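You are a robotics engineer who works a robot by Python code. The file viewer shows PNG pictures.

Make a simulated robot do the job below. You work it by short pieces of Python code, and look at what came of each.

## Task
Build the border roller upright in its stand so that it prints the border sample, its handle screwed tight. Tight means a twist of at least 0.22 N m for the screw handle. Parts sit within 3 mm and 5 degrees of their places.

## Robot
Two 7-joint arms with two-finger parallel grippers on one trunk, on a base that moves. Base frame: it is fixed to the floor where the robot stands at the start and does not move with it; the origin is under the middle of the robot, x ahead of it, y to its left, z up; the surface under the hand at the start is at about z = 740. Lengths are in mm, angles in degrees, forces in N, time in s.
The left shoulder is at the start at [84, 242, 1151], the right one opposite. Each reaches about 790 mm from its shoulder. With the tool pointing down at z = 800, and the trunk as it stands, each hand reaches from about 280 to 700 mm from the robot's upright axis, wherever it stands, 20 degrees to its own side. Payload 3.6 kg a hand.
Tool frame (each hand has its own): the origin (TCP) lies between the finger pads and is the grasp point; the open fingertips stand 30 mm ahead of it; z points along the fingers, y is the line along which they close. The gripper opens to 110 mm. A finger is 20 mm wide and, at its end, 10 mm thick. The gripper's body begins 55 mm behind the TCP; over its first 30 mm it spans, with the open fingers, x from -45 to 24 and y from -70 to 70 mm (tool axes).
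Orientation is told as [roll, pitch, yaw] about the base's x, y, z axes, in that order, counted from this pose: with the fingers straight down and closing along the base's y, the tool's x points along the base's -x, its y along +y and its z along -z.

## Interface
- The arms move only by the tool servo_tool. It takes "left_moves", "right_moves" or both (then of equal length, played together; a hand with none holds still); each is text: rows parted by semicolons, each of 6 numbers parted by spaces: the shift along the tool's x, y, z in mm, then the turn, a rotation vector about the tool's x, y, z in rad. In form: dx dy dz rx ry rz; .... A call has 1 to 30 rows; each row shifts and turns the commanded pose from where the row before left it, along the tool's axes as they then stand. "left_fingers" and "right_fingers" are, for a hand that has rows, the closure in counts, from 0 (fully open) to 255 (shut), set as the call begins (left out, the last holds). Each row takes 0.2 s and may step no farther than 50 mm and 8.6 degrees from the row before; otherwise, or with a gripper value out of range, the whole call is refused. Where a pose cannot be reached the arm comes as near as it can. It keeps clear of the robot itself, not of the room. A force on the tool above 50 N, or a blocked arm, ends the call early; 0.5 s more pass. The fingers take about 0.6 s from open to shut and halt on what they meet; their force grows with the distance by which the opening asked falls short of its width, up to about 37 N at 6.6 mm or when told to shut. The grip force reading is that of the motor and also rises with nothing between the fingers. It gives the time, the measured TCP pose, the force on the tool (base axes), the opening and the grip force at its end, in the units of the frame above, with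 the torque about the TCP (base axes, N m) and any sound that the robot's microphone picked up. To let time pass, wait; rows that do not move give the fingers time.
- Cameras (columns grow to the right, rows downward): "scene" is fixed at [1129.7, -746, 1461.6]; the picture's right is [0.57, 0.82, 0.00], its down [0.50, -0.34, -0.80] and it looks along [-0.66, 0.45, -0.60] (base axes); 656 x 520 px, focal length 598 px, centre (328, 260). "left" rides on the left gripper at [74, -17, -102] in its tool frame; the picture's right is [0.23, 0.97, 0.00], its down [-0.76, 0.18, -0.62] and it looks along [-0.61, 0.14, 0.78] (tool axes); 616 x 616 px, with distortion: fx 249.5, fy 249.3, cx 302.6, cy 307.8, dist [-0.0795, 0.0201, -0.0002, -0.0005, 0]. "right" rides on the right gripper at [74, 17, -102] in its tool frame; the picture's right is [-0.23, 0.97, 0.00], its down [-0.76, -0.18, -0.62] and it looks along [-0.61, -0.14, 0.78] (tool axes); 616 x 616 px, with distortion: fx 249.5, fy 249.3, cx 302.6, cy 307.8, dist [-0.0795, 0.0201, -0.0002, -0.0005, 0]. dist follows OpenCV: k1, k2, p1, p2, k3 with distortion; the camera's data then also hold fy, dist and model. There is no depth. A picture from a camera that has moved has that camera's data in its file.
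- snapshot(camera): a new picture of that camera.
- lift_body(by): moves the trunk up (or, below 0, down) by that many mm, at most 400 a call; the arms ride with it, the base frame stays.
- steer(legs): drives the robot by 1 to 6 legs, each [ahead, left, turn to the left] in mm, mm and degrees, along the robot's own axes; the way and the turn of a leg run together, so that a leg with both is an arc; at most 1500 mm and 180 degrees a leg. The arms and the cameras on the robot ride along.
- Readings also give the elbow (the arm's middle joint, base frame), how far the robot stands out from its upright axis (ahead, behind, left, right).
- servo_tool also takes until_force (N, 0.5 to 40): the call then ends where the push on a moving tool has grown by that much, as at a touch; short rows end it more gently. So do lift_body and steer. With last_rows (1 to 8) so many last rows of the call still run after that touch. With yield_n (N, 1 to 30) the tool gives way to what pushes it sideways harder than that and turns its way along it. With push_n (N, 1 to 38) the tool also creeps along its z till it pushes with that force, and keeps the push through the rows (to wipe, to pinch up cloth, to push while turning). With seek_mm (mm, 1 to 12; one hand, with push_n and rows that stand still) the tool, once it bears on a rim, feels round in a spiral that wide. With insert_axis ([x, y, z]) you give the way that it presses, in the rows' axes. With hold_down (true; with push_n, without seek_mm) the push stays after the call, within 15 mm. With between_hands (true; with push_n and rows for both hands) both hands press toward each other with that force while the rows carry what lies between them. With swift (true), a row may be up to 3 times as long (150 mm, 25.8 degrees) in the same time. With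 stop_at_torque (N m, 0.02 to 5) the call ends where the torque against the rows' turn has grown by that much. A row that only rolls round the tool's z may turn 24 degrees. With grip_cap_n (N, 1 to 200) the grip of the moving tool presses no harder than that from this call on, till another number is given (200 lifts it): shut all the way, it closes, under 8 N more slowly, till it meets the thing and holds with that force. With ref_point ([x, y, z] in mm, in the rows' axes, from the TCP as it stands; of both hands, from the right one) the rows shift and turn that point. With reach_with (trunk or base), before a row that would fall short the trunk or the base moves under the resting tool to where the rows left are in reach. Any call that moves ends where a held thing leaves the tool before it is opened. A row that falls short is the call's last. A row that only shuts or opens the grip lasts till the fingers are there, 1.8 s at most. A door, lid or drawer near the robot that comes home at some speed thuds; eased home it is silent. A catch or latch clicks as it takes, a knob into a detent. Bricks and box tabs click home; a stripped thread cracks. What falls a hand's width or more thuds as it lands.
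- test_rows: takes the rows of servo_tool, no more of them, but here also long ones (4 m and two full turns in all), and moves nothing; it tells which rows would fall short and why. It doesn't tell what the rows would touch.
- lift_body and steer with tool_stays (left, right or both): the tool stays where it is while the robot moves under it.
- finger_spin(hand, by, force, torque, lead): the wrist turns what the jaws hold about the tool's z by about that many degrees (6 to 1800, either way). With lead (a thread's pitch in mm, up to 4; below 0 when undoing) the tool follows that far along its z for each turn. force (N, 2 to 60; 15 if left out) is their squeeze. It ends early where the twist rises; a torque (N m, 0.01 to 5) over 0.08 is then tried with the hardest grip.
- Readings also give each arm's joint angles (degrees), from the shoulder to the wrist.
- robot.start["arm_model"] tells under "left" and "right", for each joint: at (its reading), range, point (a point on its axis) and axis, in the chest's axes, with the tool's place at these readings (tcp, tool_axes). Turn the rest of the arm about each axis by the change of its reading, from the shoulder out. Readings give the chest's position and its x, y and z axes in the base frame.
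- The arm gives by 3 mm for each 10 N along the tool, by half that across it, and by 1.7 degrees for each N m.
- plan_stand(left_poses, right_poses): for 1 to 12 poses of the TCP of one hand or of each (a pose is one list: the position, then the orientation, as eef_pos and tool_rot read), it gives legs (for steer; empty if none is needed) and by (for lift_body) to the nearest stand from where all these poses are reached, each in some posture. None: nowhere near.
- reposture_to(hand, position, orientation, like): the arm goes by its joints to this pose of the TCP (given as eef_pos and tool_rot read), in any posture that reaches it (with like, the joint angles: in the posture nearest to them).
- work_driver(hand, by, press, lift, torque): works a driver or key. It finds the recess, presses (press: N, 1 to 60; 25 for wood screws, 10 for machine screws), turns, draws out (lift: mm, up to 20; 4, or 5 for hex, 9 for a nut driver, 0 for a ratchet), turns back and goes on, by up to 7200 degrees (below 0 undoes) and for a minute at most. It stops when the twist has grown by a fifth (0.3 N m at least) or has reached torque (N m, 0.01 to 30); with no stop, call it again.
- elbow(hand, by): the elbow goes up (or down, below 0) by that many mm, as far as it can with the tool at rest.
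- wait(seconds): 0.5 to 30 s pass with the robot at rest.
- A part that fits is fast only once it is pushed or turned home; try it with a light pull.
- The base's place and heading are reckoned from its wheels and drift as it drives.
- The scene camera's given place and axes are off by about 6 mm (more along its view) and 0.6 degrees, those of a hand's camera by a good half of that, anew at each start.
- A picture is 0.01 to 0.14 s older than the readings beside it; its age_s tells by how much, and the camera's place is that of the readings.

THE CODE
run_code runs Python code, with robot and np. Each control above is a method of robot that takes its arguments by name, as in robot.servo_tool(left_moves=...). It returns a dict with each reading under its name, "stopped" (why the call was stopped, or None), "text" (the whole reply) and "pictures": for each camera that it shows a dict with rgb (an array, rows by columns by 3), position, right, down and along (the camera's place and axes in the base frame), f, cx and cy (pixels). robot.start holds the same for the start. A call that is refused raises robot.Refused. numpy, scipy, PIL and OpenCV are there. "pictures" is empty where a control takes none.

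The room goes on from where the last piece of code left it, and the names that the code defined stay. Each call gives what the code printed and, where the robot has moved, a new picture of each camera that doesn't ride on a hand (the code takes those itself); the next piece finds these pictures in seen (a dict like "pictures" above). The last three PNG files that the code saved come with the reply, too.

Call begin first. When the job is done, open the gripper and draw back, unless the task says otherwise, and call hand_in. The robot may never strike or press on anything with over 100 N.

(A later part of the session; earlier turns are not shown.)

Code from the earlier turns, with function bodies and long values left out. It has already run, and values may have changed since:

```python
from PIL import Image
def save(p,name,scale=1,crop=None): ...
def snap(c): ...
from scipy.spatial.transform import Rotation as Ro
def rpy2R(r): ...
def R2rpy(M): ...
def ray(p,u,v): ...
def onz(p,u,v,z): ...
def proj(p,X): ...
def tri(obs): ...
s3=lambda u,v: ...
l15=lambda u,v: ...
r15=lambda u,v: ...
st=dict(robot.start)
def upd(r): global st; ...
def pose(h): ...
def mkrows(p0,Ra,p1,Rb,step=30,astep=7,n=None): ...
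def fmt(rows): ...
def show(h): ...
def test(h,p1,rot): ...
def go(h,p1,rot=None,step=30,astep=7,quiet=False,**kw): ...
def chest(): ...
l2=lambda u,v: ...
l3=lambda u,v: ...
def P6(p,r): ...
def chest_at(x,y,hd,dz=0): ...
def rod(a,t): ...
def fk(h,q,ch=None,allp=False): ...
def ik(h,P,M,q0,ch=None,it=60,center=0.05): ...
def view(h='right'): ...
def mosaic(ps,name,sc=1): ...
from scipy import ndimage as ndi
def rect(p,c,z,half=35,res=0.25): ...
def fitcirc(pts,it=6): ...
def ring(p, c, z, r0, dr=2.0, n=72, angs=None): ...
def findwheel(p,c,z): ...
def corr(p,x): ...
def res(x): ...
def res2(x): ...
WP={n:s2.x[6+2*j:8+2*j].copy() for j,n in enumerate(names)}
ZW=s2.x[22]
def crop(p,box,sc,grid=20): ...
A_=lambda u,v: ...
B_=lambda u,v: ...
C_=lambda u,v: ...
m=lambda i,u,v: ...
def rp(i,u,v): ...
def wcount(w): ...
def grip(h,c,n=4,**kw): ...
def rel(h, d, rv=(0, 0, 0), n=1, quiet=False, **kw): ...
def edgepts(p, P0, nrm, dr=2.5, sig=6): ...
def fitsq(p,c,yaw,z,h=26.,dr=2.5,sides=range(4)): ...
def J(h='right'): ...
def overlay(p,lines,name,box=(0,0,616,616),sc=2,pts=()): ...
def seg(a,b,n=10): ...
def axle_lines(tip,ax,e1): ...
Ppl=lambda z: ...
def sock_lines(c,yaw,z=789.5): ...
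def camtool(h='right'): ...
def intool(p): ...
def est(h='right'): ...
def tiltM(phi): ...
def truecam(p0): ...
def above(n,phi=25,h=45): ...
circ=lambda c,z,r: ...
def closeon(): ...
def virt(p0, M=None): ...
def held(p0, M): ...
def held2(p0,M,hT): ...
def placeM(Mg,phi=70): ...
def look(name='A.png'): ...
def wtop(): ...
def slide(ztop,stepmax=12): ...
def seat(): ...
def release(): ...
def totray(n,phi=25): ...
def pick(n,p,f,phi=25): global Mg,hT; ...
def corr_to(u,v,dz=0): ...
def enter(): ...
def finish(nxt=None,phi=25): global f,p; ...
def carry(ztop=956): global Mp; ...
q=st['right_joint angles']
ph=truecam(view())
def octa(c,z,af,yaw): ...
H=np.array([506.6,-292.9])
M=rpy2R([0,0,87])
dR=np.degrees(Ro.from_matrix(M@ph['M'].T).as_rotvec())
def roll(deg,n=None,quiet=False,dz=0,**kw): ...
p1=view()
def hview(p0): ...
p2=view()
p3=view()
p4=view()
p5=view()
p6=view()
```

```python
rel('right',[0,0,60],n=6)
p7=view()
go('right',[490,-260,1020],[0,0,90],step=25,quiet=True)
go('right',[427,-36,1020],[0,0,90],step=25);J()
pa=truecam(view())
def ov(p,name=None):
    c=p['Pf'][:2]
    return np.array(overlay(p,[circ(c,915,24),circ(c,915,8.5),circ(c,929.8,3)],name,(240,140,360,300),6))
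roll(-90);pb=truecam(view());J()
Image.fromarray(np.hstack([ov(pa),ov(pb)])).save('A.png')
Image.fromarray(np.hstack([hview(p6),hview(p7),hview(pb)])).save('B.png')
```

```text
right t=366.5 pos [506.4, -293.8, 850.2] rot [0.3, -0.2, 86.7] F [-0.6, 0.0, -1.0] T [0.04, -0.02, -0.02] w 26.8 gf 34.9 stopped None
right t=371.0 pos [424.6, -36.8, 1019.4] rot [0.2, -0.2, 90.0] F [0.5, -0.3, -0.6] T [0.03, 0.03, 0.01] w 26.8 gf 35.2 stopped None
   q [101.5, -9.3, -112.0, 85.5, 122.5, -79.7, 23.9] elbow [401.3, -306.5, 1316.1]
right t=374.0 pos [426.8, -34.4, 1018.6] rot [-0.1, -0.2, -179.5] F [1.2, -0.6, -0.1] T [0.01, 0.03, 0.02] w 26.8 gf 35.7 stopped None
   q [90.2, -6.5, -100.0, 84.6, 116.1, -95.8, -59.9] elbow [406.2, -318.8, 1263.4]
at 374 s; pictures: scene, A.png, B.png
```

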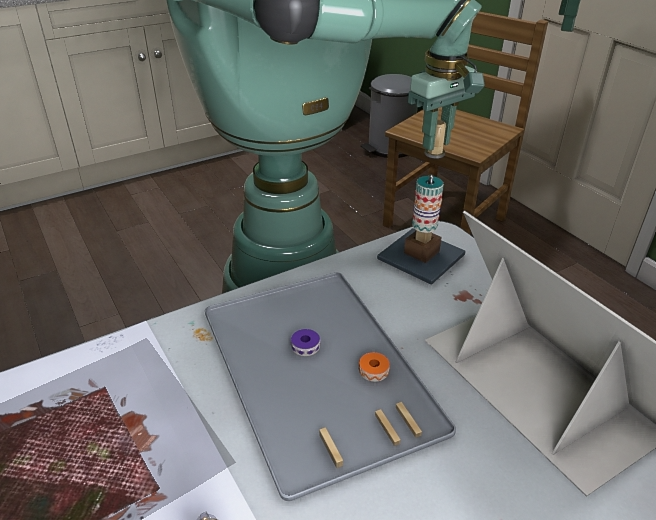

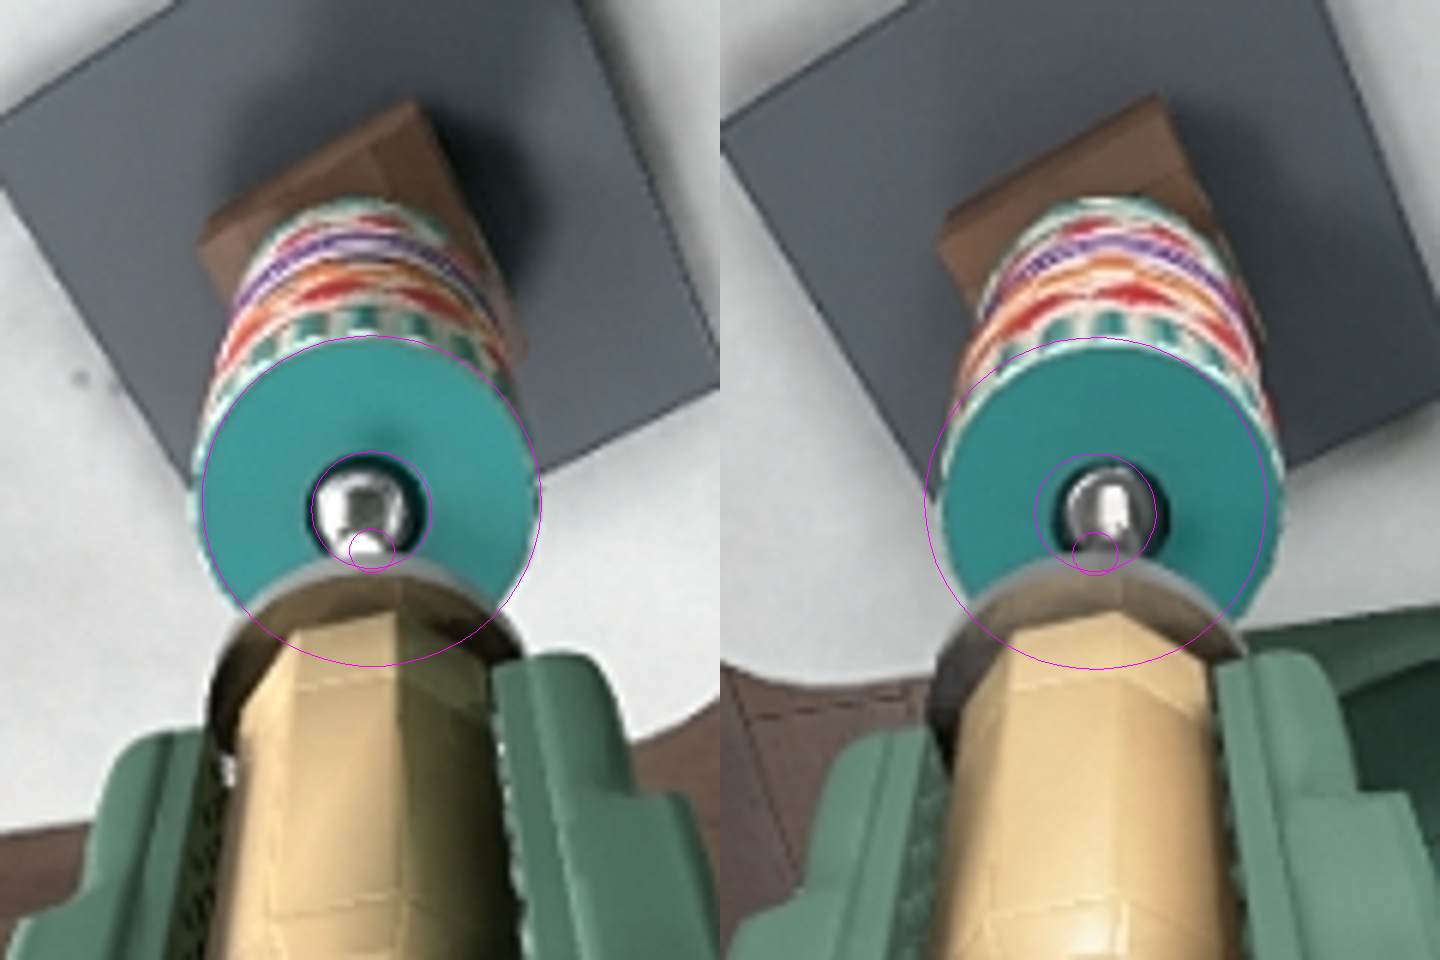

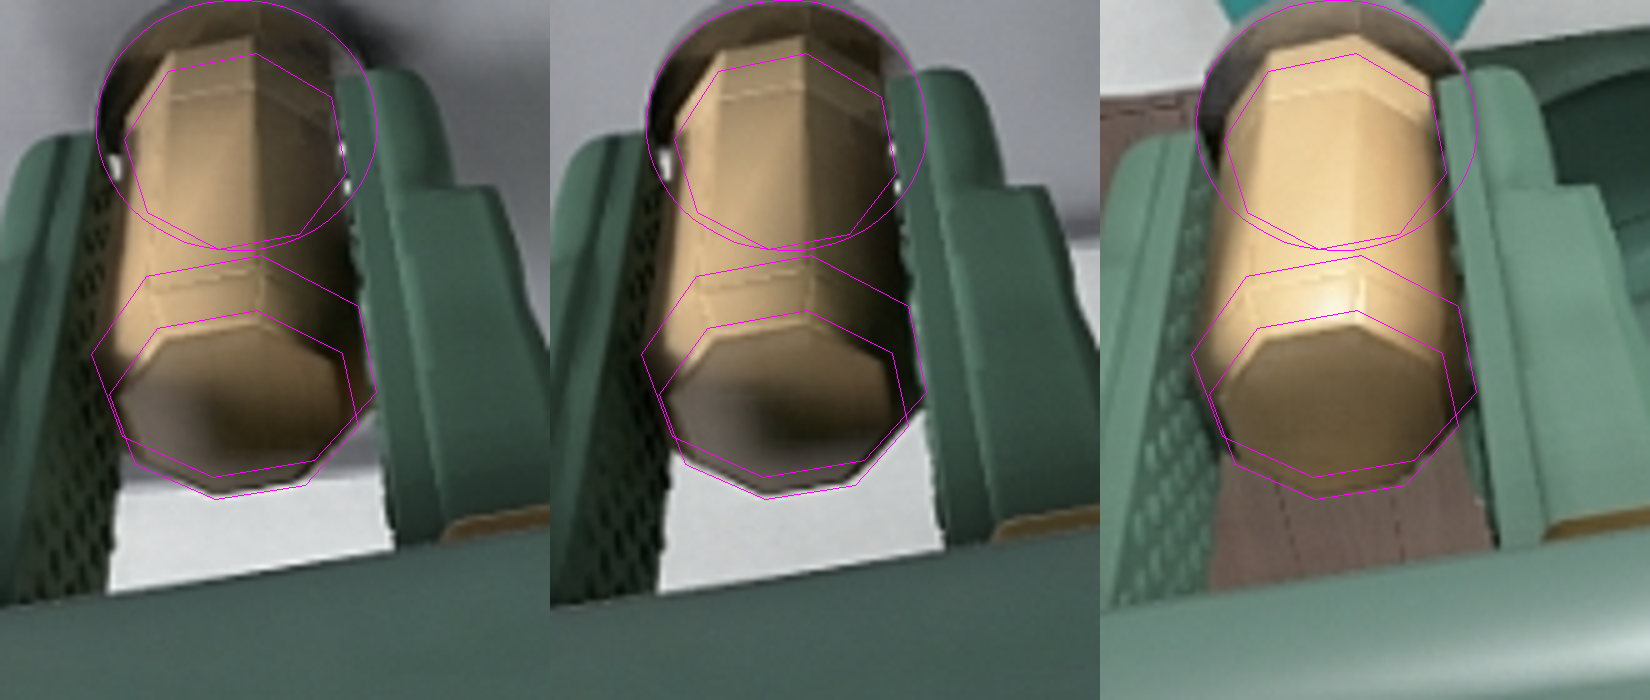

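```python
def topfit(p,c0=None,z=915.):
    c=p['Pf'][:2].copy() if c0 is None else c0
    v=p['position'][:2]-c;a0=np.degrees(np.arctan2(v[1],v[0]))
    angs=a0+np.linspace(-115,115,60)
    for k in range(3):
        # edge of the teal face
        a=np.radians(angs);rr=np.arange(19,28,0.05)
        X=c[0]+np.outer(np.cos(a),rr);Y=c[1]+np.outer(np.sin(a),rr)
        uv=proj(p,np.stack([X.ravel(),Y.ravel(),np.full(X.size,z)],1)).reshape(len(a),len(rr),2)
        red=ndi.map_coordinates(p['rgb'][...,0].astype(float),[uv[...,1],uv[...,0]],order=1)
        i=np.argmax(red>red[:,:10].mean(1,keepdims=True)+35,1);ok=i>0
        pts=np.stack([X[np.arange(len(a)),i],Y[np.arange(len(a)),i]],1)[ok]
        c,r,fr,sd=fitcirc(pts)
    return c,r,sd
for p_ in(pa,pb):
    c,r,sd=topfit(p_);print(c,round(r,2),round(sd,2),'offset',c-p_['Pf'][:2])
roll(-90);pc=truecam(view());J()
c,r,sd=topfit(pc);print(c,r,sd,'offset',c-pc['Pf'][:2])
M=rpy2R([0,0,270]);dR=np.degrees(Ro.from_matrix(M@pc['M'].T).as_rotvec())
rel('right',np.r_[c-pc['Pf'][:2],-20],dR,n=4)
pd=truecam(view());c,r,sd=topfit(pd);print(c,r,sd,'offset',c-pd['Pf'][:2])
Image.fromarray(np.hstack([ov(pc),ov(pd)])).save('A.png')
```

```text
[425.94 -36.19] 23.6 0.11 offset [0.79 0.08]
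[425.73 -36.17] 23.57 0.08 offset [-1.42 -1.97]
right t=376.7 pos [428.8, -35.6, 1019.2] rot [-0.2, 0.3, -89.6] F [-1.0, 0.2, -1.0] T [0.0, -0.01, -0.04] w 26.8 gf 35.3 stopped None
   q [80.2, -5.5, -89.0, 84.7, 111.9, -110.6, -144.7] elbow [400.8, -326.8, 1213.3]
[426.24 -35.26] 23.363983312069795 0.07708823120226713 offset [-2.51 -0.72]
right t=377.8 pos [425.4, -36.6, 998.4] rot [0.2, -0.2, -90.2] F [0.6, 0.7, -0.5] T [0.0, 0.04, 0.0] w 26.8 gf 35.5 stopped None
[426.08 -36.71] 23.735550596985036 0.07950522082691502 offset [ 0.82 -0.51]
at 378 s; pictures: scene, A.png
```

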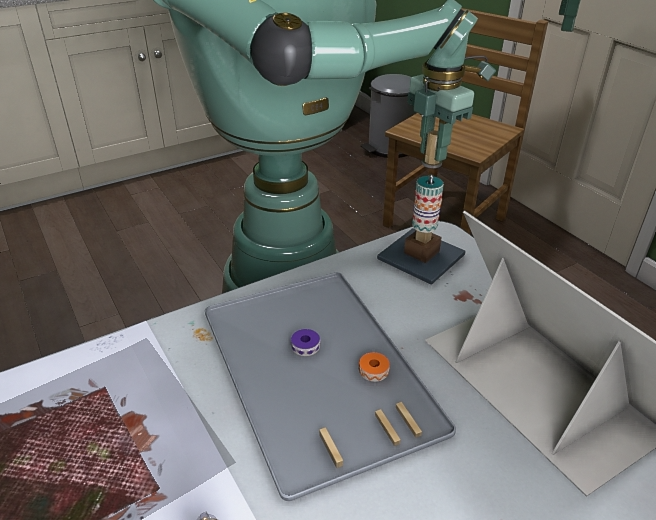

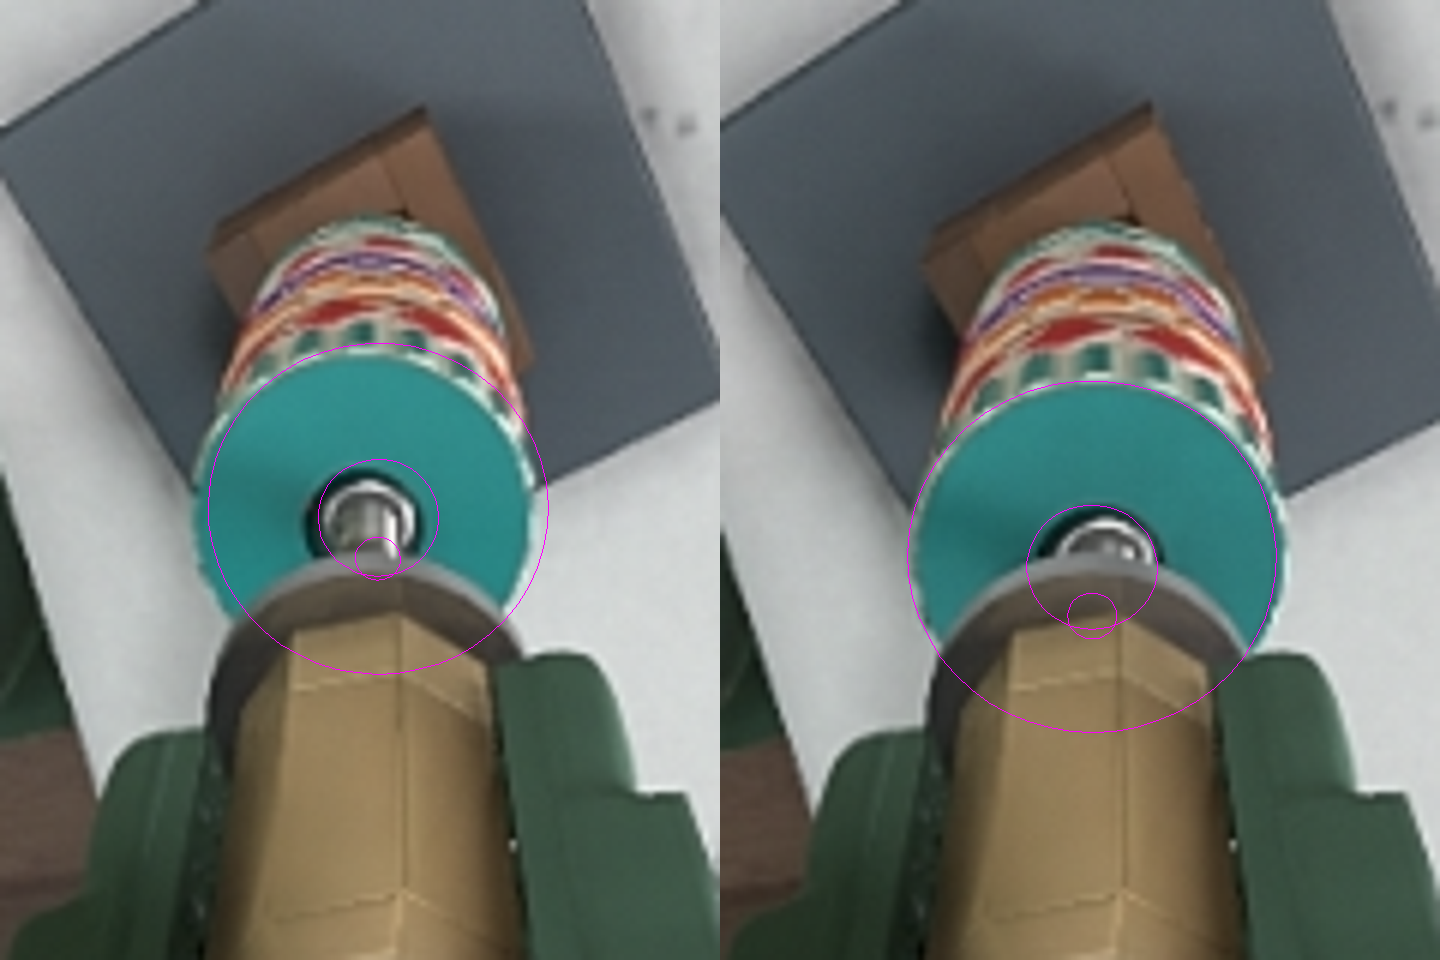

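```python
best=[]
for q0 in ([70,40,-70,100,90,-60,-20],[70,40,-70,100,-90,60,160],[70,40,-70,100,90,-60,60],[50,60,-50,100,80,-60,0]):
    q2,e,mg,el=ik('left',np.array([420,95,935.]),rpy2R([0,-50,-90]),q0);print(q2.round(),round(e,1),round(mg),el.round())
    q3,e3,mg3,el=ik('left',np.array([400,260,1020.]),rpy2R([0,-40,-80]),q2);print('   ',q3.round(),round(e3,1),round(mg3),el.round())
    if e<1 and e3<1: best.append((min(mg,mg3),q3))
print(st['left_joint angles'])
```

```text
[ 21.  62. -41. 104. 126. -67. -60.] 0.0 38 [ 172.  367. 1135.]
    [ 29.  93. -51. 105. 149. -65. -72.] 0.0 15 [ 120.  415. 1292.]
[ 41.  68. -68. 104. -76.  55.  81.] 0.0 40 [ 197.  380. 1178.]
    [ 38.  93. -59. 105. -67.  66.  73.] 0.0 39 [ 119.  415. 1289.]
[ 19.  60. -38. 104. 125. -70. -59.] 0.0 39 [ 168.  364. 1128.]
    [ 28.  94. -49. 105. 149. -65. -72.] 0.0 15 [ 121.  415. 1292.]
[ 16.  58. -34. 104. 124. -72. -57.] 0.0 40 [ 163.  359. 1119.]
    [ 26.  94. -48. 105. 149. -65. -72.] 0.0 15 [ 121.  415. 1293.]
[68.7, 91.3, -50.8, 115.8, -128.3, 127.3, -160.0]
at 378 s; pictures: none, as the robot has not moved
```

```python
try:
    r=upd(robot.reposture_to(hand='left',position=[400,300,1060],orientation=[0,-40,-80],like=[38,93,-59,105,-67,66,73]));show('left');J('left');show('right')
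    go('left',[420,100,950],[0,-48,-90],step=20);J('left');show('right')
    pl=view('left')
    def side(name='A.png',sc=5):
        pl=view('left');u,v=proj(pl,[426,-36,935])[0]
        im=Image.fromarray(pl['rgb']).crop((int(u-60),int(v-90),int(u+60),int(v+60))).rotate(180).resize((120*sc,150*sc),Image.BICUBIC)
        if name: im.save(name)
        return np.array(im)
    side();save(pl,'B.png',1.3)
except robot.Refused as ex: print(ex)
```

```text
left t=382.1 pos [400.3, 301.8, 1059.6] rot [0.0, -40.0, -79.9] F [0.8, 0.6, -1.1] T [0.02, 0.0, 0.01] w 110.1 gf 0.0 stopped None
   q [41.6, 96.1, -58.2, 99.5, -66.5, 76.4, 65.7] elbow [108.8, 415.7, 1306.7]
right t=382.1 pos [425.0, -36.7, 998.5] rot [0.2, -0.2, -90.3] F [-0.6, -0.5, -1.0] T [-0.01, 0.01, -0.02] w 26.8 gf 34.8 stopped None
left t=384.9 pos [419.8, 97.6, 949.6] rot [-0.2, -48.3, -90.0] F [-0.6, 0.3, 0.4] T [-0.05, -0.03, -0.01] w 110.1 gf 0.1 stopped None
   q [38.2, 68.1, -62.8, 105.6, -80.5, 58.6, 84.5] elbow [192.0, 382.6, 1184.4]
right t=384.9 pos [424.9, -36.7, 998.7] rot [0.3, -0.2, -90.2] F [-0.3, 0.1, -0.5] T [-0.03, 0.03, -0.02] w 26.8 gf 35.6 stopped None
at 385 s; pictures: scene, A.png, B.png
```

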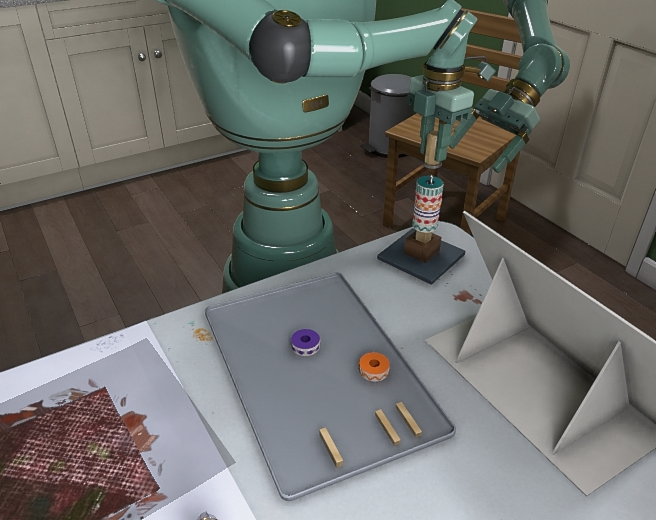

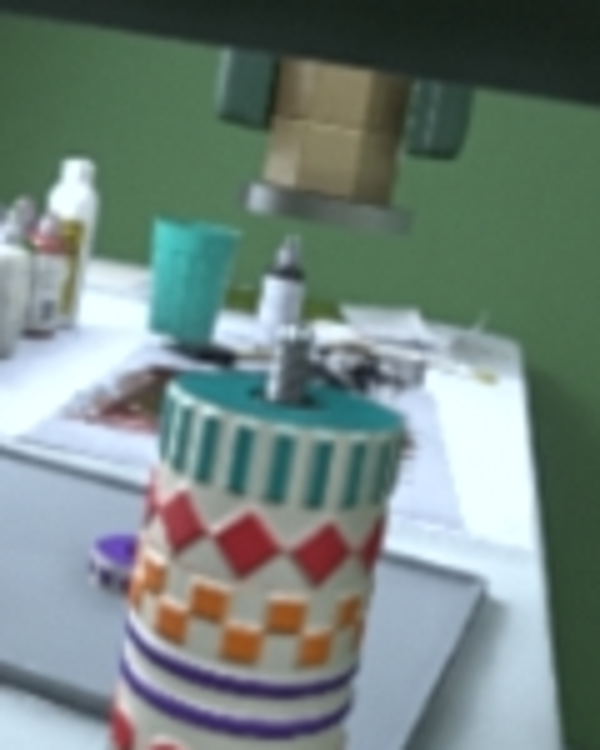

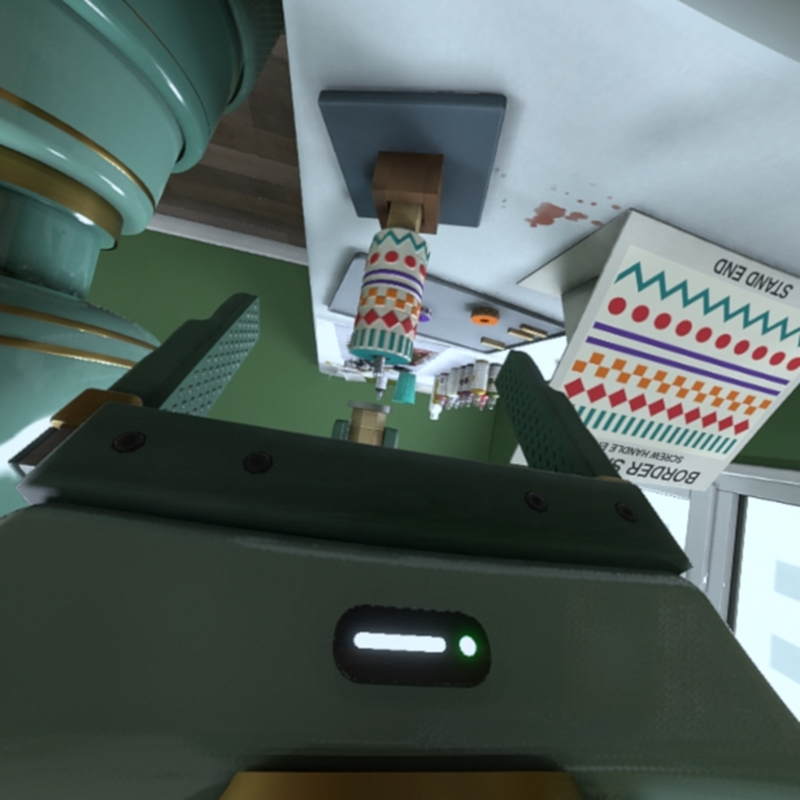

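```python
go('left',[420,85,935],[0,-55,-90],step=15)
rel('right',[0.7,0.3,-19],n=5,until_force=4)
pd=truecam(view());c,r,sd=topfit(pd);print(c,r,sd,'offset',c-pd['Pf'][:2])
a=side(None)
for k in range(10):
    r=rel('right',[0,0,-1.5],n=1)
    if st['right_ft_force'][2]>2.0: break
b=side(None);Image.fromarray(np.hstack([a,b])).save('A.png')
```

```text
left t=386.3 pos [419.9, 84.6, 935.7] rot [0.4, -54.8, -90.1] F [-0.4, 0.3, -0.2] T [0.02, -0.03, 0.01] w 110.1 gf 0.1 stopped None
right t=387.7 pos [426.0, -35.1, 979.7] rot [0.2, -0.2, -90.2] F [1.0, -0.1, -0.3] T [0.01, -0.02, -0.01] w 26.8 gf 35.1 stopped None
[426.06 -35.78] 23.643178126093726 0.07954802647792894 offset [ 0.3  -1.44]
right t=388.1 pos [425.4, -34.6, 979.7] rot [0.2, -0.2, -90.2] F [-0.4, -0.6, -0.2] T [-0.03, 0.02, 0.0] w 26.8 gf 35.0 stopped None
right t=388.5 pos [424.9, -35.1, 977.6] rot [0.3, -0.2, -90.2] F [0.0, -0.6, -1.0] T [0.0, -0.01, 0.01] w 26.8 gf 35.4 stopped None
right t=389.0 pos [426.3, -35.0, 975.1] rot [0.2, -0.2, -90.2] F [0.7, 0.7, 0.0] T [0.02, -0.02, -0.02] w 26.8 gf 35.4 stopped None
right t=389.6 pos [426.0, -34.9, 973.5] rot [0.2, -0.2, -90.2] F [1.2, -1.2, -0.8] T [0.01, 0.01, -0.01] w 26.8 gf 34.7 stopped None
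right t=390.1 pos [425.6, -36.2, 972.6] rot [0.2, -0.2, -90.2] F [1.3, 1.0, -0.2] T [-0.02, 0.0, 0.01] w 26.8 gf 35.0 stopped None
right t=390.9 pos [426.8, -35.6, 970.6] rot [0.3, -0.2, -90.2] F [0.6, 0.2, -1.4] T [0.01, 0.0, 0.05] w 26.8 gf 34.8 stopped None
right t=391.6 pos [425.5, -36.0, 969.4] rot [0.3, -0.2, -90.2] F [-0.3, -0.5, -0.8] T [-0.03, 0.01, 0.0] w 26.8 gf 34.9 stopped None
right t=392.0 pos [425.5, -34.8, 968.5] rot [0.2, -0.2, -90.3] F [0.0, -0.4, -0.8] T [-0.03, -0.04, 0.0] w 26.8 gf 35.3 stopped None
right t=392.5 pos [424.5, -34.2, 965.5] rot [0.3, -0.2, -90.2] F [0.6, -0.1, 0.2] T [-0.02, 0.04, 0.0] w 26.8 gf 35.7 stopped None
right t=392.9 pos [424.4, -34.8, 965.1] rot [0.2, -0.2, -90.2] F [0.8, 0.1, -0.1] T [0.06, 0.0, 0.03] w 26.8 gf 35.7 stopped None
at 393 s; pictures: scene, A.png
```

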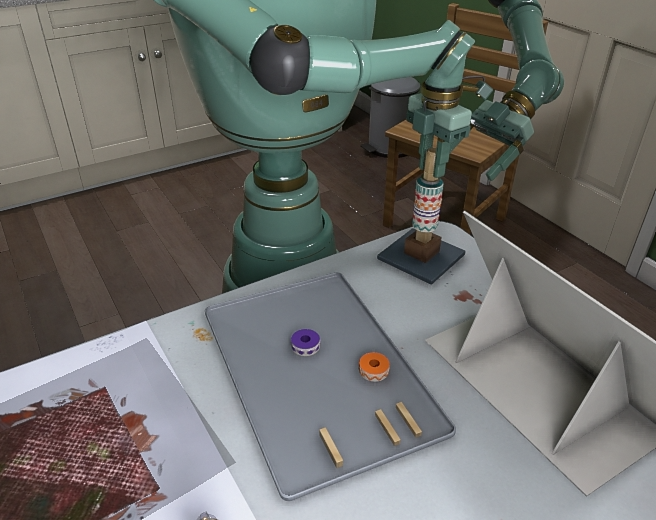

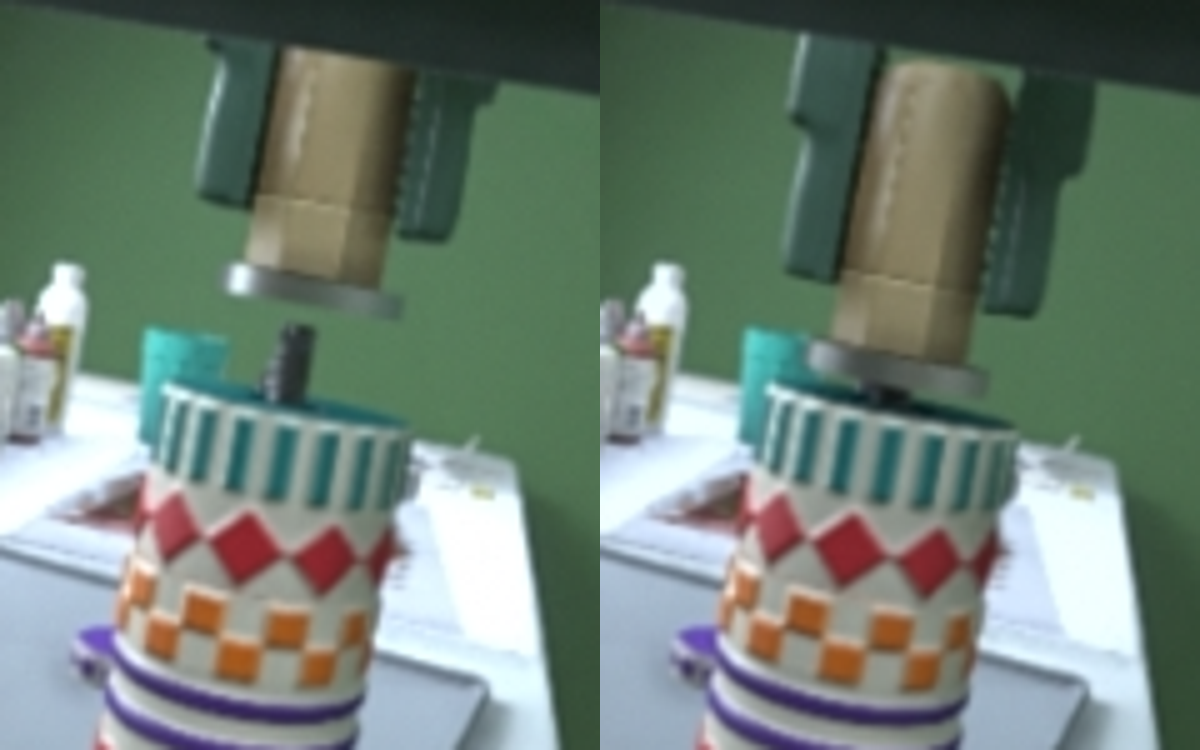

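```python
for k in range(8):
    r=rel('right',[0,0,-1.0],n=1)
    if st['right_ft_force'][2]>2.5: break
r=upd(robot.wait(seconds=0.6));show('right');J()
side('A.png',6)
```

```text
right t=393.4 pos [424.7, -34.5, 965.1] rot [0.2, -0.2, -90.2] F [-0.1, -0.2, 3.3] T [-0.06, 0.03, 0.01] w 26.8 gf 35.0 stopped None
right t=394.0 pos [424.6, -34.5, 965.1] rot [0.2, -0.2, -90.2] F [-0.4, -0.1, 2.7] T [-0.07, 0.04, -0.02] w 26.8 gf 34.9 stopped None
   q [73.2, -6.3, -92.2, 80.6, 102.6, -105.4, -148.8] elbow [386.7, -321.5, 1182.4]
at 394 s; pictures: scene, A.png
```

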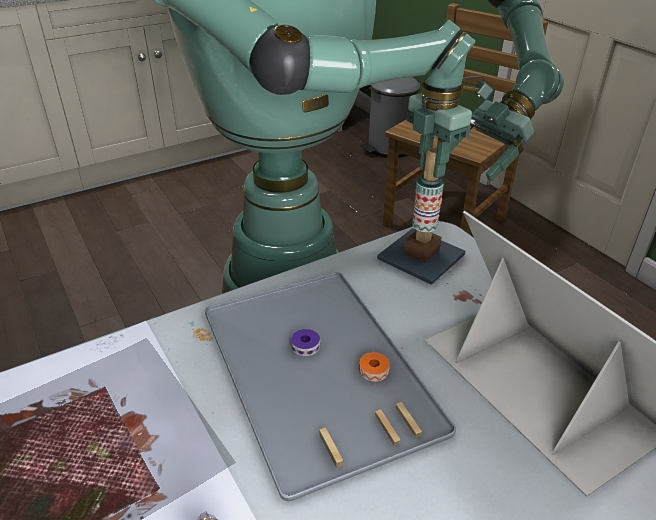

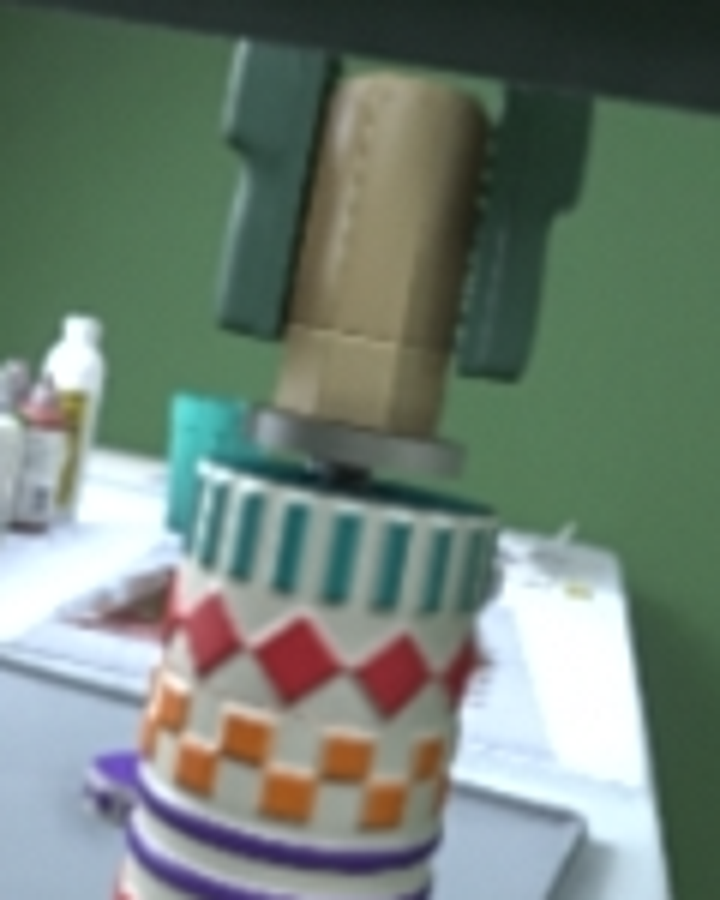

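```python
def mean_ft():
    r=upd(robot.wait(seconds=0.6));return np.array(st['right_ft_force']),np.array(st['right_ft_torque'])
def stage(deg=48,lead=1.75,lim=0.15,Fd=4.):
    F=st['right_ft_force'][2];adj=np.clip((Fd-F)*0.15,-0.6,0.6)
    r=roll(deg,quiet=True,dz=lead*deg/360+adj,stop_at_torque=lim)
    F,T=mean_ft();print('adj %.2f'%adj,'pos',st['right_eef_pos'],'rot',st['right_tool_rot'],'F',F,'T',T,'j7',st['right_joint angles'][6],r['stopped'],[l for l in r['text'].split('\n') if 'sound' in l or 'heard' in l])
    return r
ims=[side(None)]
for k in range(6):
    r=stage(48)
    if k in(2,5): ims.append(side(None))
    if r['stopped']: ims.append(side(None));break
Image.fromarray(np.hstack(ims)).save('A.png')
```

```text
adj 0.19 pos [424.6, -35.2, 965.0] rot [0.2, 0.1, -138.1] F [1.1 0.6 2.7] T [ 0.06  0.04 -0.02] j7 -101.8 None []
adj 0.19 pos [424.9, -34.9, 964.8] rot [0.2, 0.2, 173.9] F [0.8 0.6 6.4] T [0.02 0.01 0.01] j7 -55.0 None []
adj -0.36 pos [426.3, -36.6, 965.1] rot [-0.1, 0.1, 125.6] F [1.  1.4 5.2] T [ 0.19 -0.04  0.04] j7 -8.0 None []
adj -0.18 pos [425.0, -35.0, 964.2] rot [-0.5, 0.1, 78.1] F [0.8 0.3 4.1] T [ 0.06 -0.02  0.03] j7 38.6 None []
adj -0.01 pos [425.5, -36.2, 965.1] rot [-0.2, -0.1, 30.1] F [-0.3 -0.3  4.3] T [0.02 0.01 0.02] j7 83.8 None []
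adj -0.04 pos [425.1, -36.3, 964.9] rot [-0.1, -0.4, -18.5] F [0.5 0.2 5.5] T [-0.04  0.    0.02] j7 129.5 None []
at 407 s; pictures: scene, A.png
```

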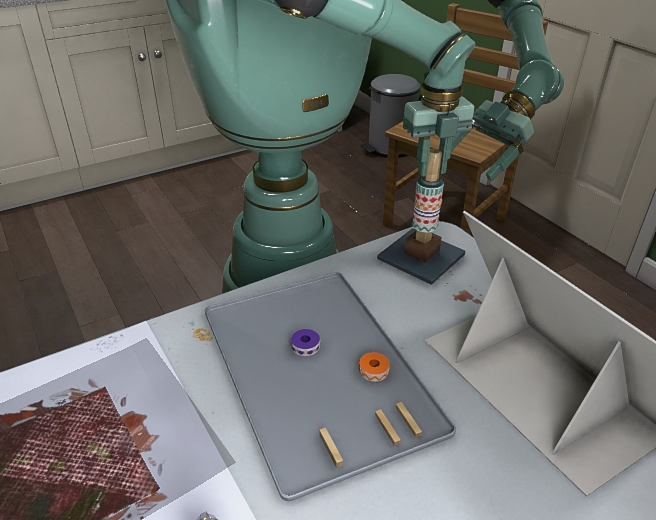

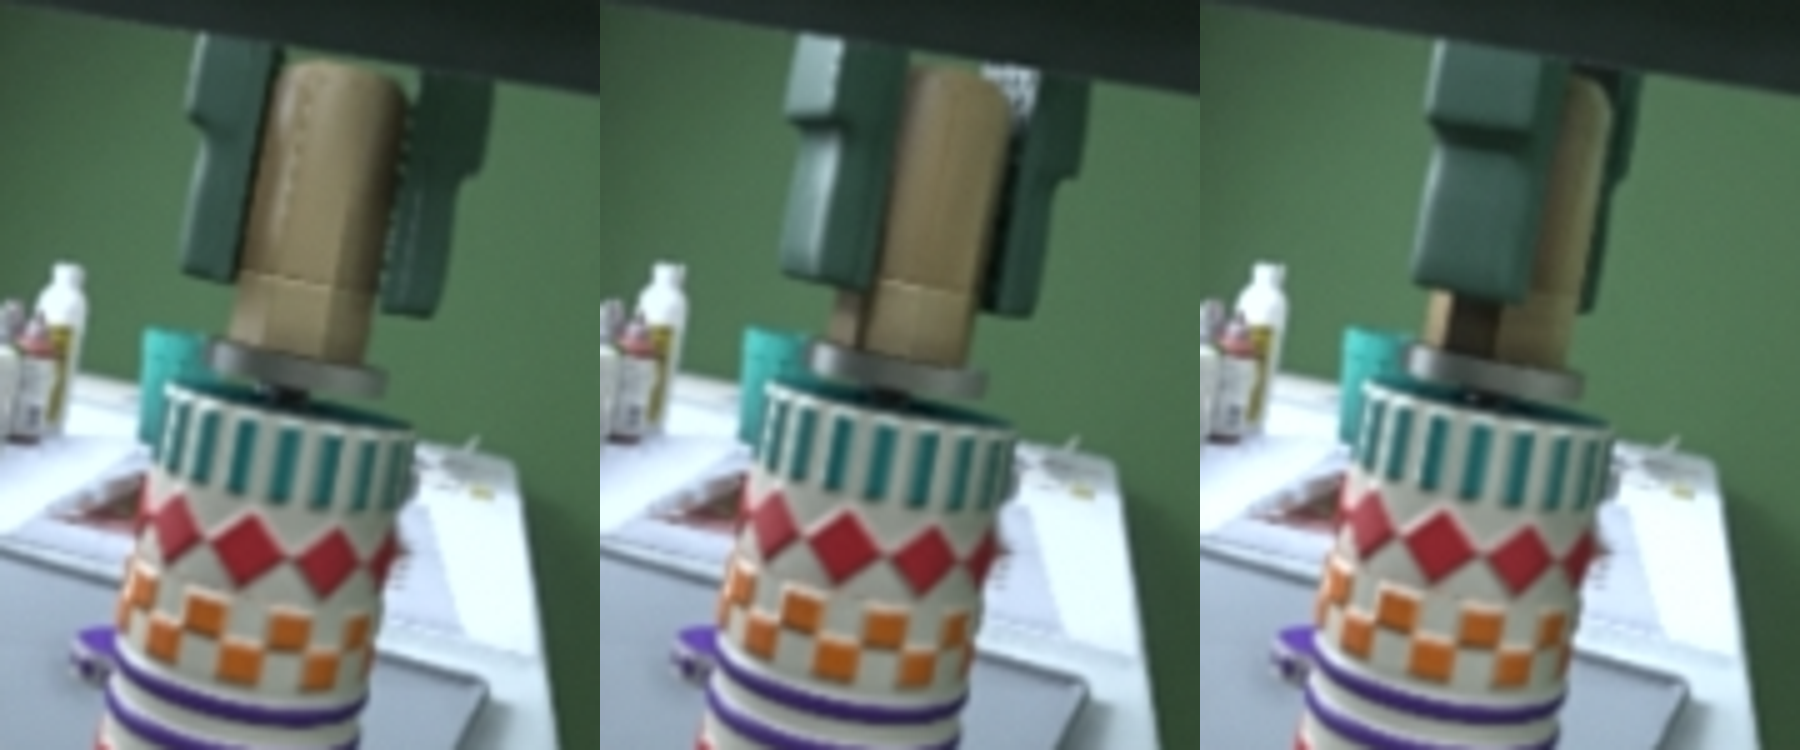

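```python
rel('right',[0,0,1.0],n=1)
grip('right',wcount(42),n=1)
roll(-180,n=15);J()
a=side(None)
r=upd(robot.finger_spin(hand='right',by=720,force=15,lead=1.25));print(r['text'])
b=side(None);Image.fromarray(np.hstack([a,b])).save('A.png')
```

```text
right t=407.1 pos [425.2, -36.2, 964.9] rot [-0.1, -0.4, -18.5] F [1.4, -1.5, 2.1] T [-0.01, 0.01, 0.04] w 26.8 gf 35.0 stopped None
right t=407.7 pos [425.6, -35.9, 963.5] rot [-0.2, -0.4, -18.5] F [0.2, 0.1, -0.5] T [0.0, 0.0, -0.03] w 41.9 gf 0.1 stopped None
right t=411.1 pos [425.0, -35.7, 962.8] rot [0.3, 0.0, 162.0] F [0.1, 0.5, -0.3] T [0.03, 0.01, 0.0] w 41.9 gf 0.1 stopped None
   q [79.2, -7.0, -99.5, 80.2, 106.0, -96.6, -43.1] elbow [392.2, -314.1, 1207.8]
time_s: 449.7
left_eef_pos: [420.1, 84.6, 935.3]
left_tool_rot: [0.5, -54.8, -90.1]
left_ft_force: [-0.3, -0.3, 0.2]
left_mean force: [-0.11, 0.02, -0.13]
left_ft_torque: [-0.01, 0.0, -0.01]
left_width: 110.1
left_finger_force: 0.0
left_joint angles: [33.6, 64.9, -60.9, 101.3, -72.4, 56.9, 75.6]
left_elbow: [187.9, 372.3, 1162.7]
right_eef_pos: [424.3, -36.3, 960.4]
right_tool_rot: [-0.1, 0.3, -18.3]
right_ft_force: [0.2, -0.4, 0.2]
right_mean force: [0.07, -0.19, -0.04]
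right_ft_torque: [0.01, 0.01, 0.01]
right_width: 42.3
right_finger_force: 0.0
right_joint angles: [90.0, -9.8, -112.2, 80.4, 112.8, -80.6, 132.2]
right_elbow: [398.7, -301.2, 1259.5]
trunk travel left (down, up): [-406.0, 357.0]
robot x, y, heading: [54.0, -140.6, -0.1]
stands out: [435.0, 311.0, 586.0, 303.0]
chest position: [80.2, -140.4, 1293.6]
chest axes: [[0.9976, -0.002, -0.0695], [0.002, 1.0, -0.0002], [0.0696, 0.0001, 0.9976]]
fingers rolled: 720.0
strokes: 5
at 450 s; pictures: scene, A.png
```

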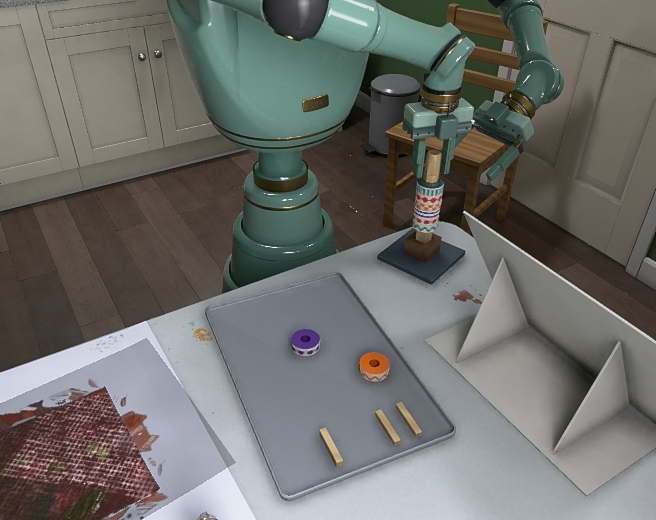

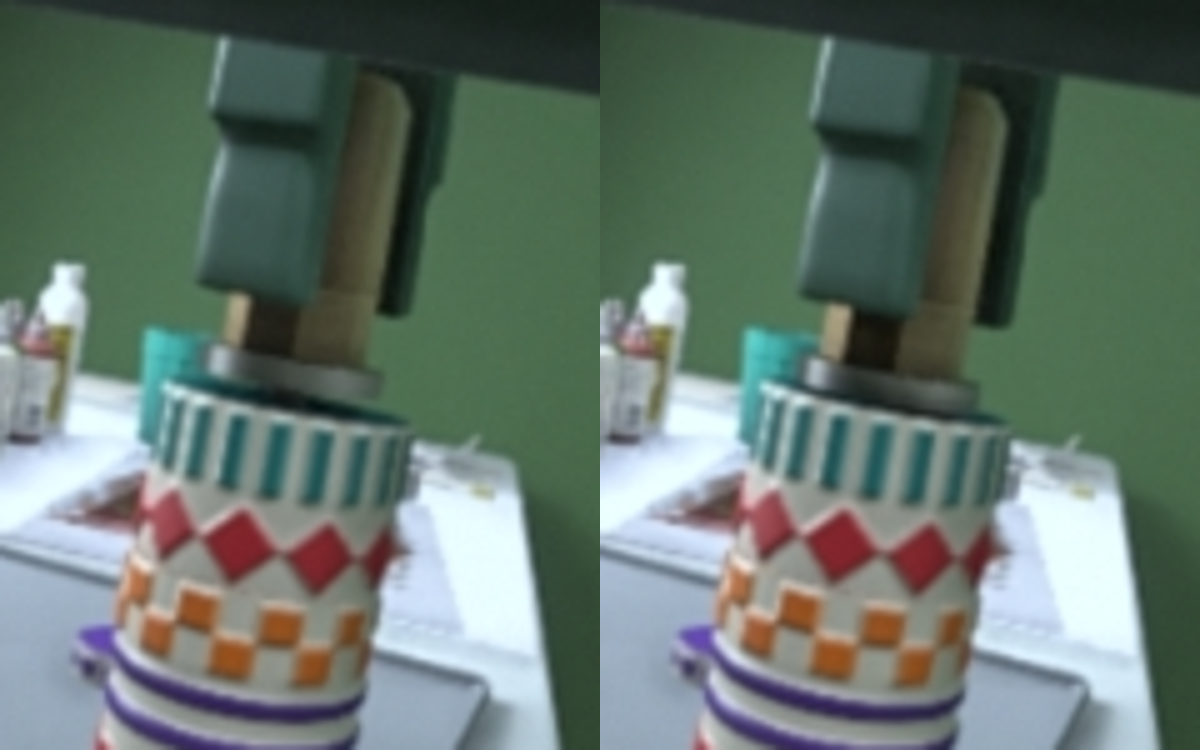

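```python
def stroke(back=270,nst=6):
    roll(-back,n=int(back/12),quiet=True)
    grip('right',wcount(32),n=1)
    grip('right',255,n=3,grip_cap_n=12)
    grip('right',255,n=2,grip_cap_n=200)
    F,T=mean_ft();print('gripped F',F,'T',T)
    for k in range(nst):
        F=st['right_ft_force'][2];adj=np.clip((1.5-F)*0.1,-0.4,0.4)
        r=roll(45,n=12,quiet=True,dz=1.25*45/360+adj,stop_at_torque=0.1)
        F,T=mean_ft();print('rot',st['right_tool_rot'],'z',st['right_eef_pos'][2],'F',F,'T',T,'j7',st['right_joint angles'][6],r['stopped'])
        if r['stopped'] or T[2]>0.1: print(r['text']);return True
    return False
hit=stroke()
side('A.png',6)
```

```text
right t=455.1 pos [425.0, -35.1, 964.0] rot [-0.3, 0.0, -108.0] F [-1.0, -0.6, 1.0] T [0.0, 0.03, 0.02] w 32.4 gf 0.1 stopped None
right t=456.3 pos [425.3, -35.0, 963.6] rot [0.1, 0.0, -108.1] F [0.6, 0.1, 0.7] T [0.0, -0.12, 0.0] w 27.8 gf 10.2 stopped None
right t=457.0 pos [426.0, -34.5, 962.1] rot [-0.1, -0.2, -108.1] F [2.0, -0.5, 1.5] T [-0.04, -0.35, 0.01] w 27.1 gf 35.4 stopped None
gripped F [2.1 0.2 1. ] T [-0.06 -0.35  0.05]
rot [-0.1, -0.1, -153.0] z 962.4 F [2.2 1.  1. ] T [ 0.12 -0.27  0.01] j7 -86.7 None
rot [-0.1, 0.2, 161.9] z 963.0 F [1.4 1.  1.5] T [ 0.19 -0.2   0.02] j7 -42.0 None
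rot [0.0, 0.0, 116.7] z 961.7 F [ 0.4  0.7 -1. ] T [ 0.19 -0.24  0.03] j7 1.9 None
rot [-0.2, -0.5, 71.8] z 961.7 F [ 1.9  0.9 -0.2] T [ 0.08 -0.44  0.02] j7 45.8 None
rot [-0.1, -0.2, 26.9] z 961.3 F [ 2.1  0.2 -0.1] T [-0.1  -0.3   0.02] j7 89.5 None
rot [0.1, 0.1, -18.0] z 961.4 F [ 0.3 -1.7  0.6] T [-0.11 -0.19  0.01] j7 131.9 None
at 478 s; pictures: scene, A.png
```

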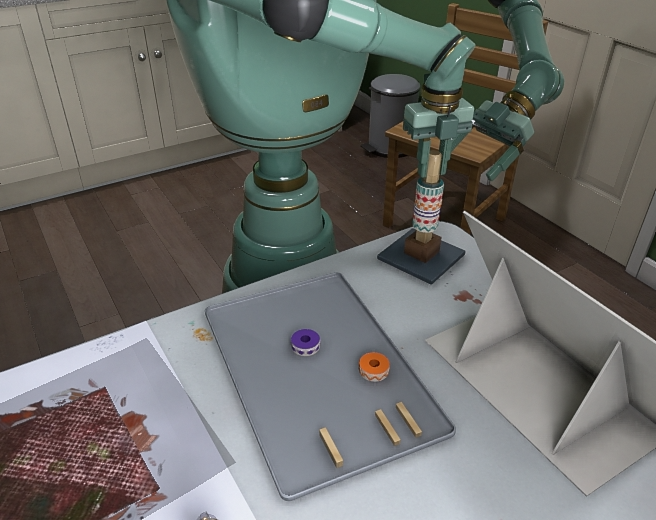

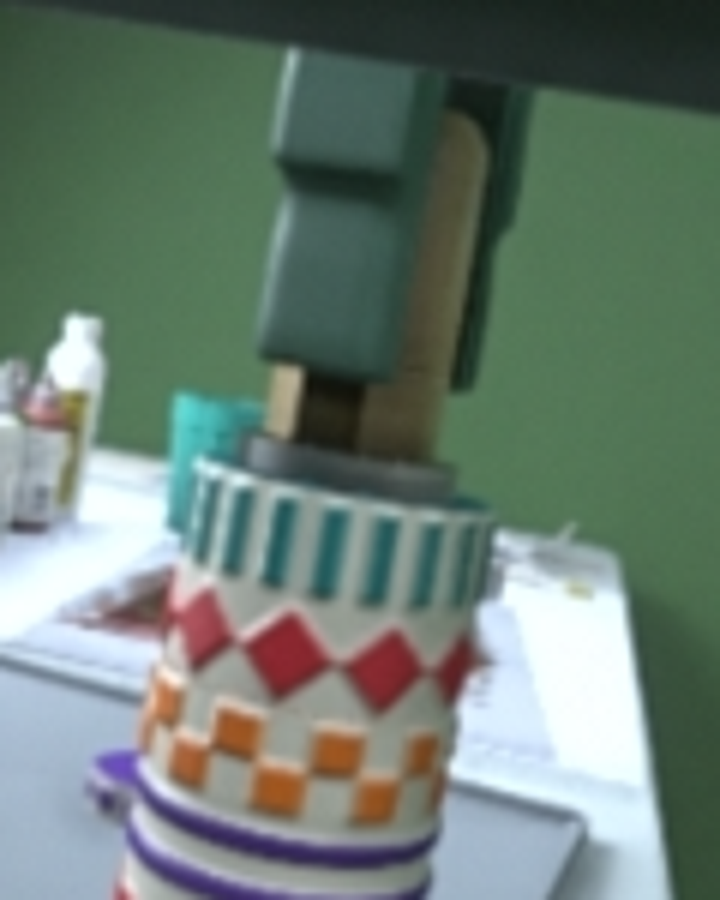

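```python
grip('right',wcount(42),n=1)
rel('right',[1.2,0.2,0],n=1)
hit=stroke()
side('A.png',6)
```

```text
right t=478.5 pos [424.1, -34.5, 962.2] rot [0.0, 0.1, -18.4] F [-0.8, -0.6, 1.5] T [-0.02, 0.02, 0.01] w 41.8 gf 0.1 stopped None
right t=479.1 pos [426.4, -36.1, 961.7] rot [0.0, 0.1, -18.5] F [-0.6, 0.0, 1.1] T [0.01, -0.01, -0.01] w 41.8 gf 0.0 stopped None
right t=484.5 pos [426.1, -36.5, 961.7] rot [-0.2, 0.0, -108.1] F [0.3, 0.5, 0.6] T [0.02, 0.01, 0.0] w 32.0 gf 0.1 stopped None
right t=485.7 pos [426.2, -36.4, 961.3] rot [0.0, 0.0, -108.1] F [-0.2, 0.2, 0.2] T [0.05, -0.11, 0.02] w 27.2 gf 11.3 stopped None
right t=486.5 pos [426.5, -36.1, 961.3] rot [-0.1, -0.1, -108.1] F [0.9, -1.2, -0.5] T [-0.2, -0.16, -0.04] w 27.0 gf 36.1 stopped None
gripped F [ 1.3 -0.8 -0.1] T [-0.21 -0.19  0.03]
rot [0.3, 0.1, -153.3] z 960.4 F [ 1.8 -0.5 -0.7] T [-0.05 -0.17  0.03] j7 -86.3 None
rot [0.2, 0.0, 161.8] z 961.2 F [ 1.6  0.2 -0.5] T [-0.01 -0.27  0.05] j7 -42.4 None
rot [-0.3, 0.1, 136.6] z 960.8 F [-0.2  0.1  0. ] T [ 0.01 -0.08  0.  ] j7 -17.5 stopped in row 8 (right hand): the torque grew by the amount asked; the commanded pose is now the measured one
time_s: 497.3
left_eef_pos: [419.7, 86.0, 935.7]
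left_tool_rot: [0.4, -54.8, -90.1]
left_ft_force: [1.0, 0.5, -0.7]
left_ft_torque: [0.01, 0.01, -0.04]
left_width: 110.1
left_finger_force: 0.1
left_joint angles: [33.6, 64.9, -60.9, 101.3, -72.4, 56.9, 75.6]
left_elbow: [192.6, 372.6, 1162.9]
right_eef_pos: [425.3, -34.6, 960.0]
right_tool_rot: [-0.2, 0.2, 136.6]
right_ft_force: [1.2, 0.3, 0.7]
right_ft_torque: [-0.05, -0.09, 0.0]
right_width: 27.0
right_finger_force: 35.7
right_joint angles: [77.2, -6.6, -97.6, 80.3, 104.3, -98.5, -17.4]
right_elbow: [392.3, -319.0, 1201.6]
right joints allow a turn about the tool's z of: [210.0, -150.0]
trunk travel left (down, up): [-406.0, 357.0]
robot x, y, heading: [54.0, -140.6, -0.1]
stands out: [435.0, 311.0, 586.0, 301.0]
chest position: [80.3, -140.3, 1293.6]
chest axes: [[0.9976, -0.002, -0.0697], [0.002, 1.0, -0.0003], [0.0697, 0.0002, 0.9976]]
stopped in row 8 (right hand): the torque grew by the amount asked; the commanded pose is now the measured one
at 498 s; pictures: scene, A.png
```

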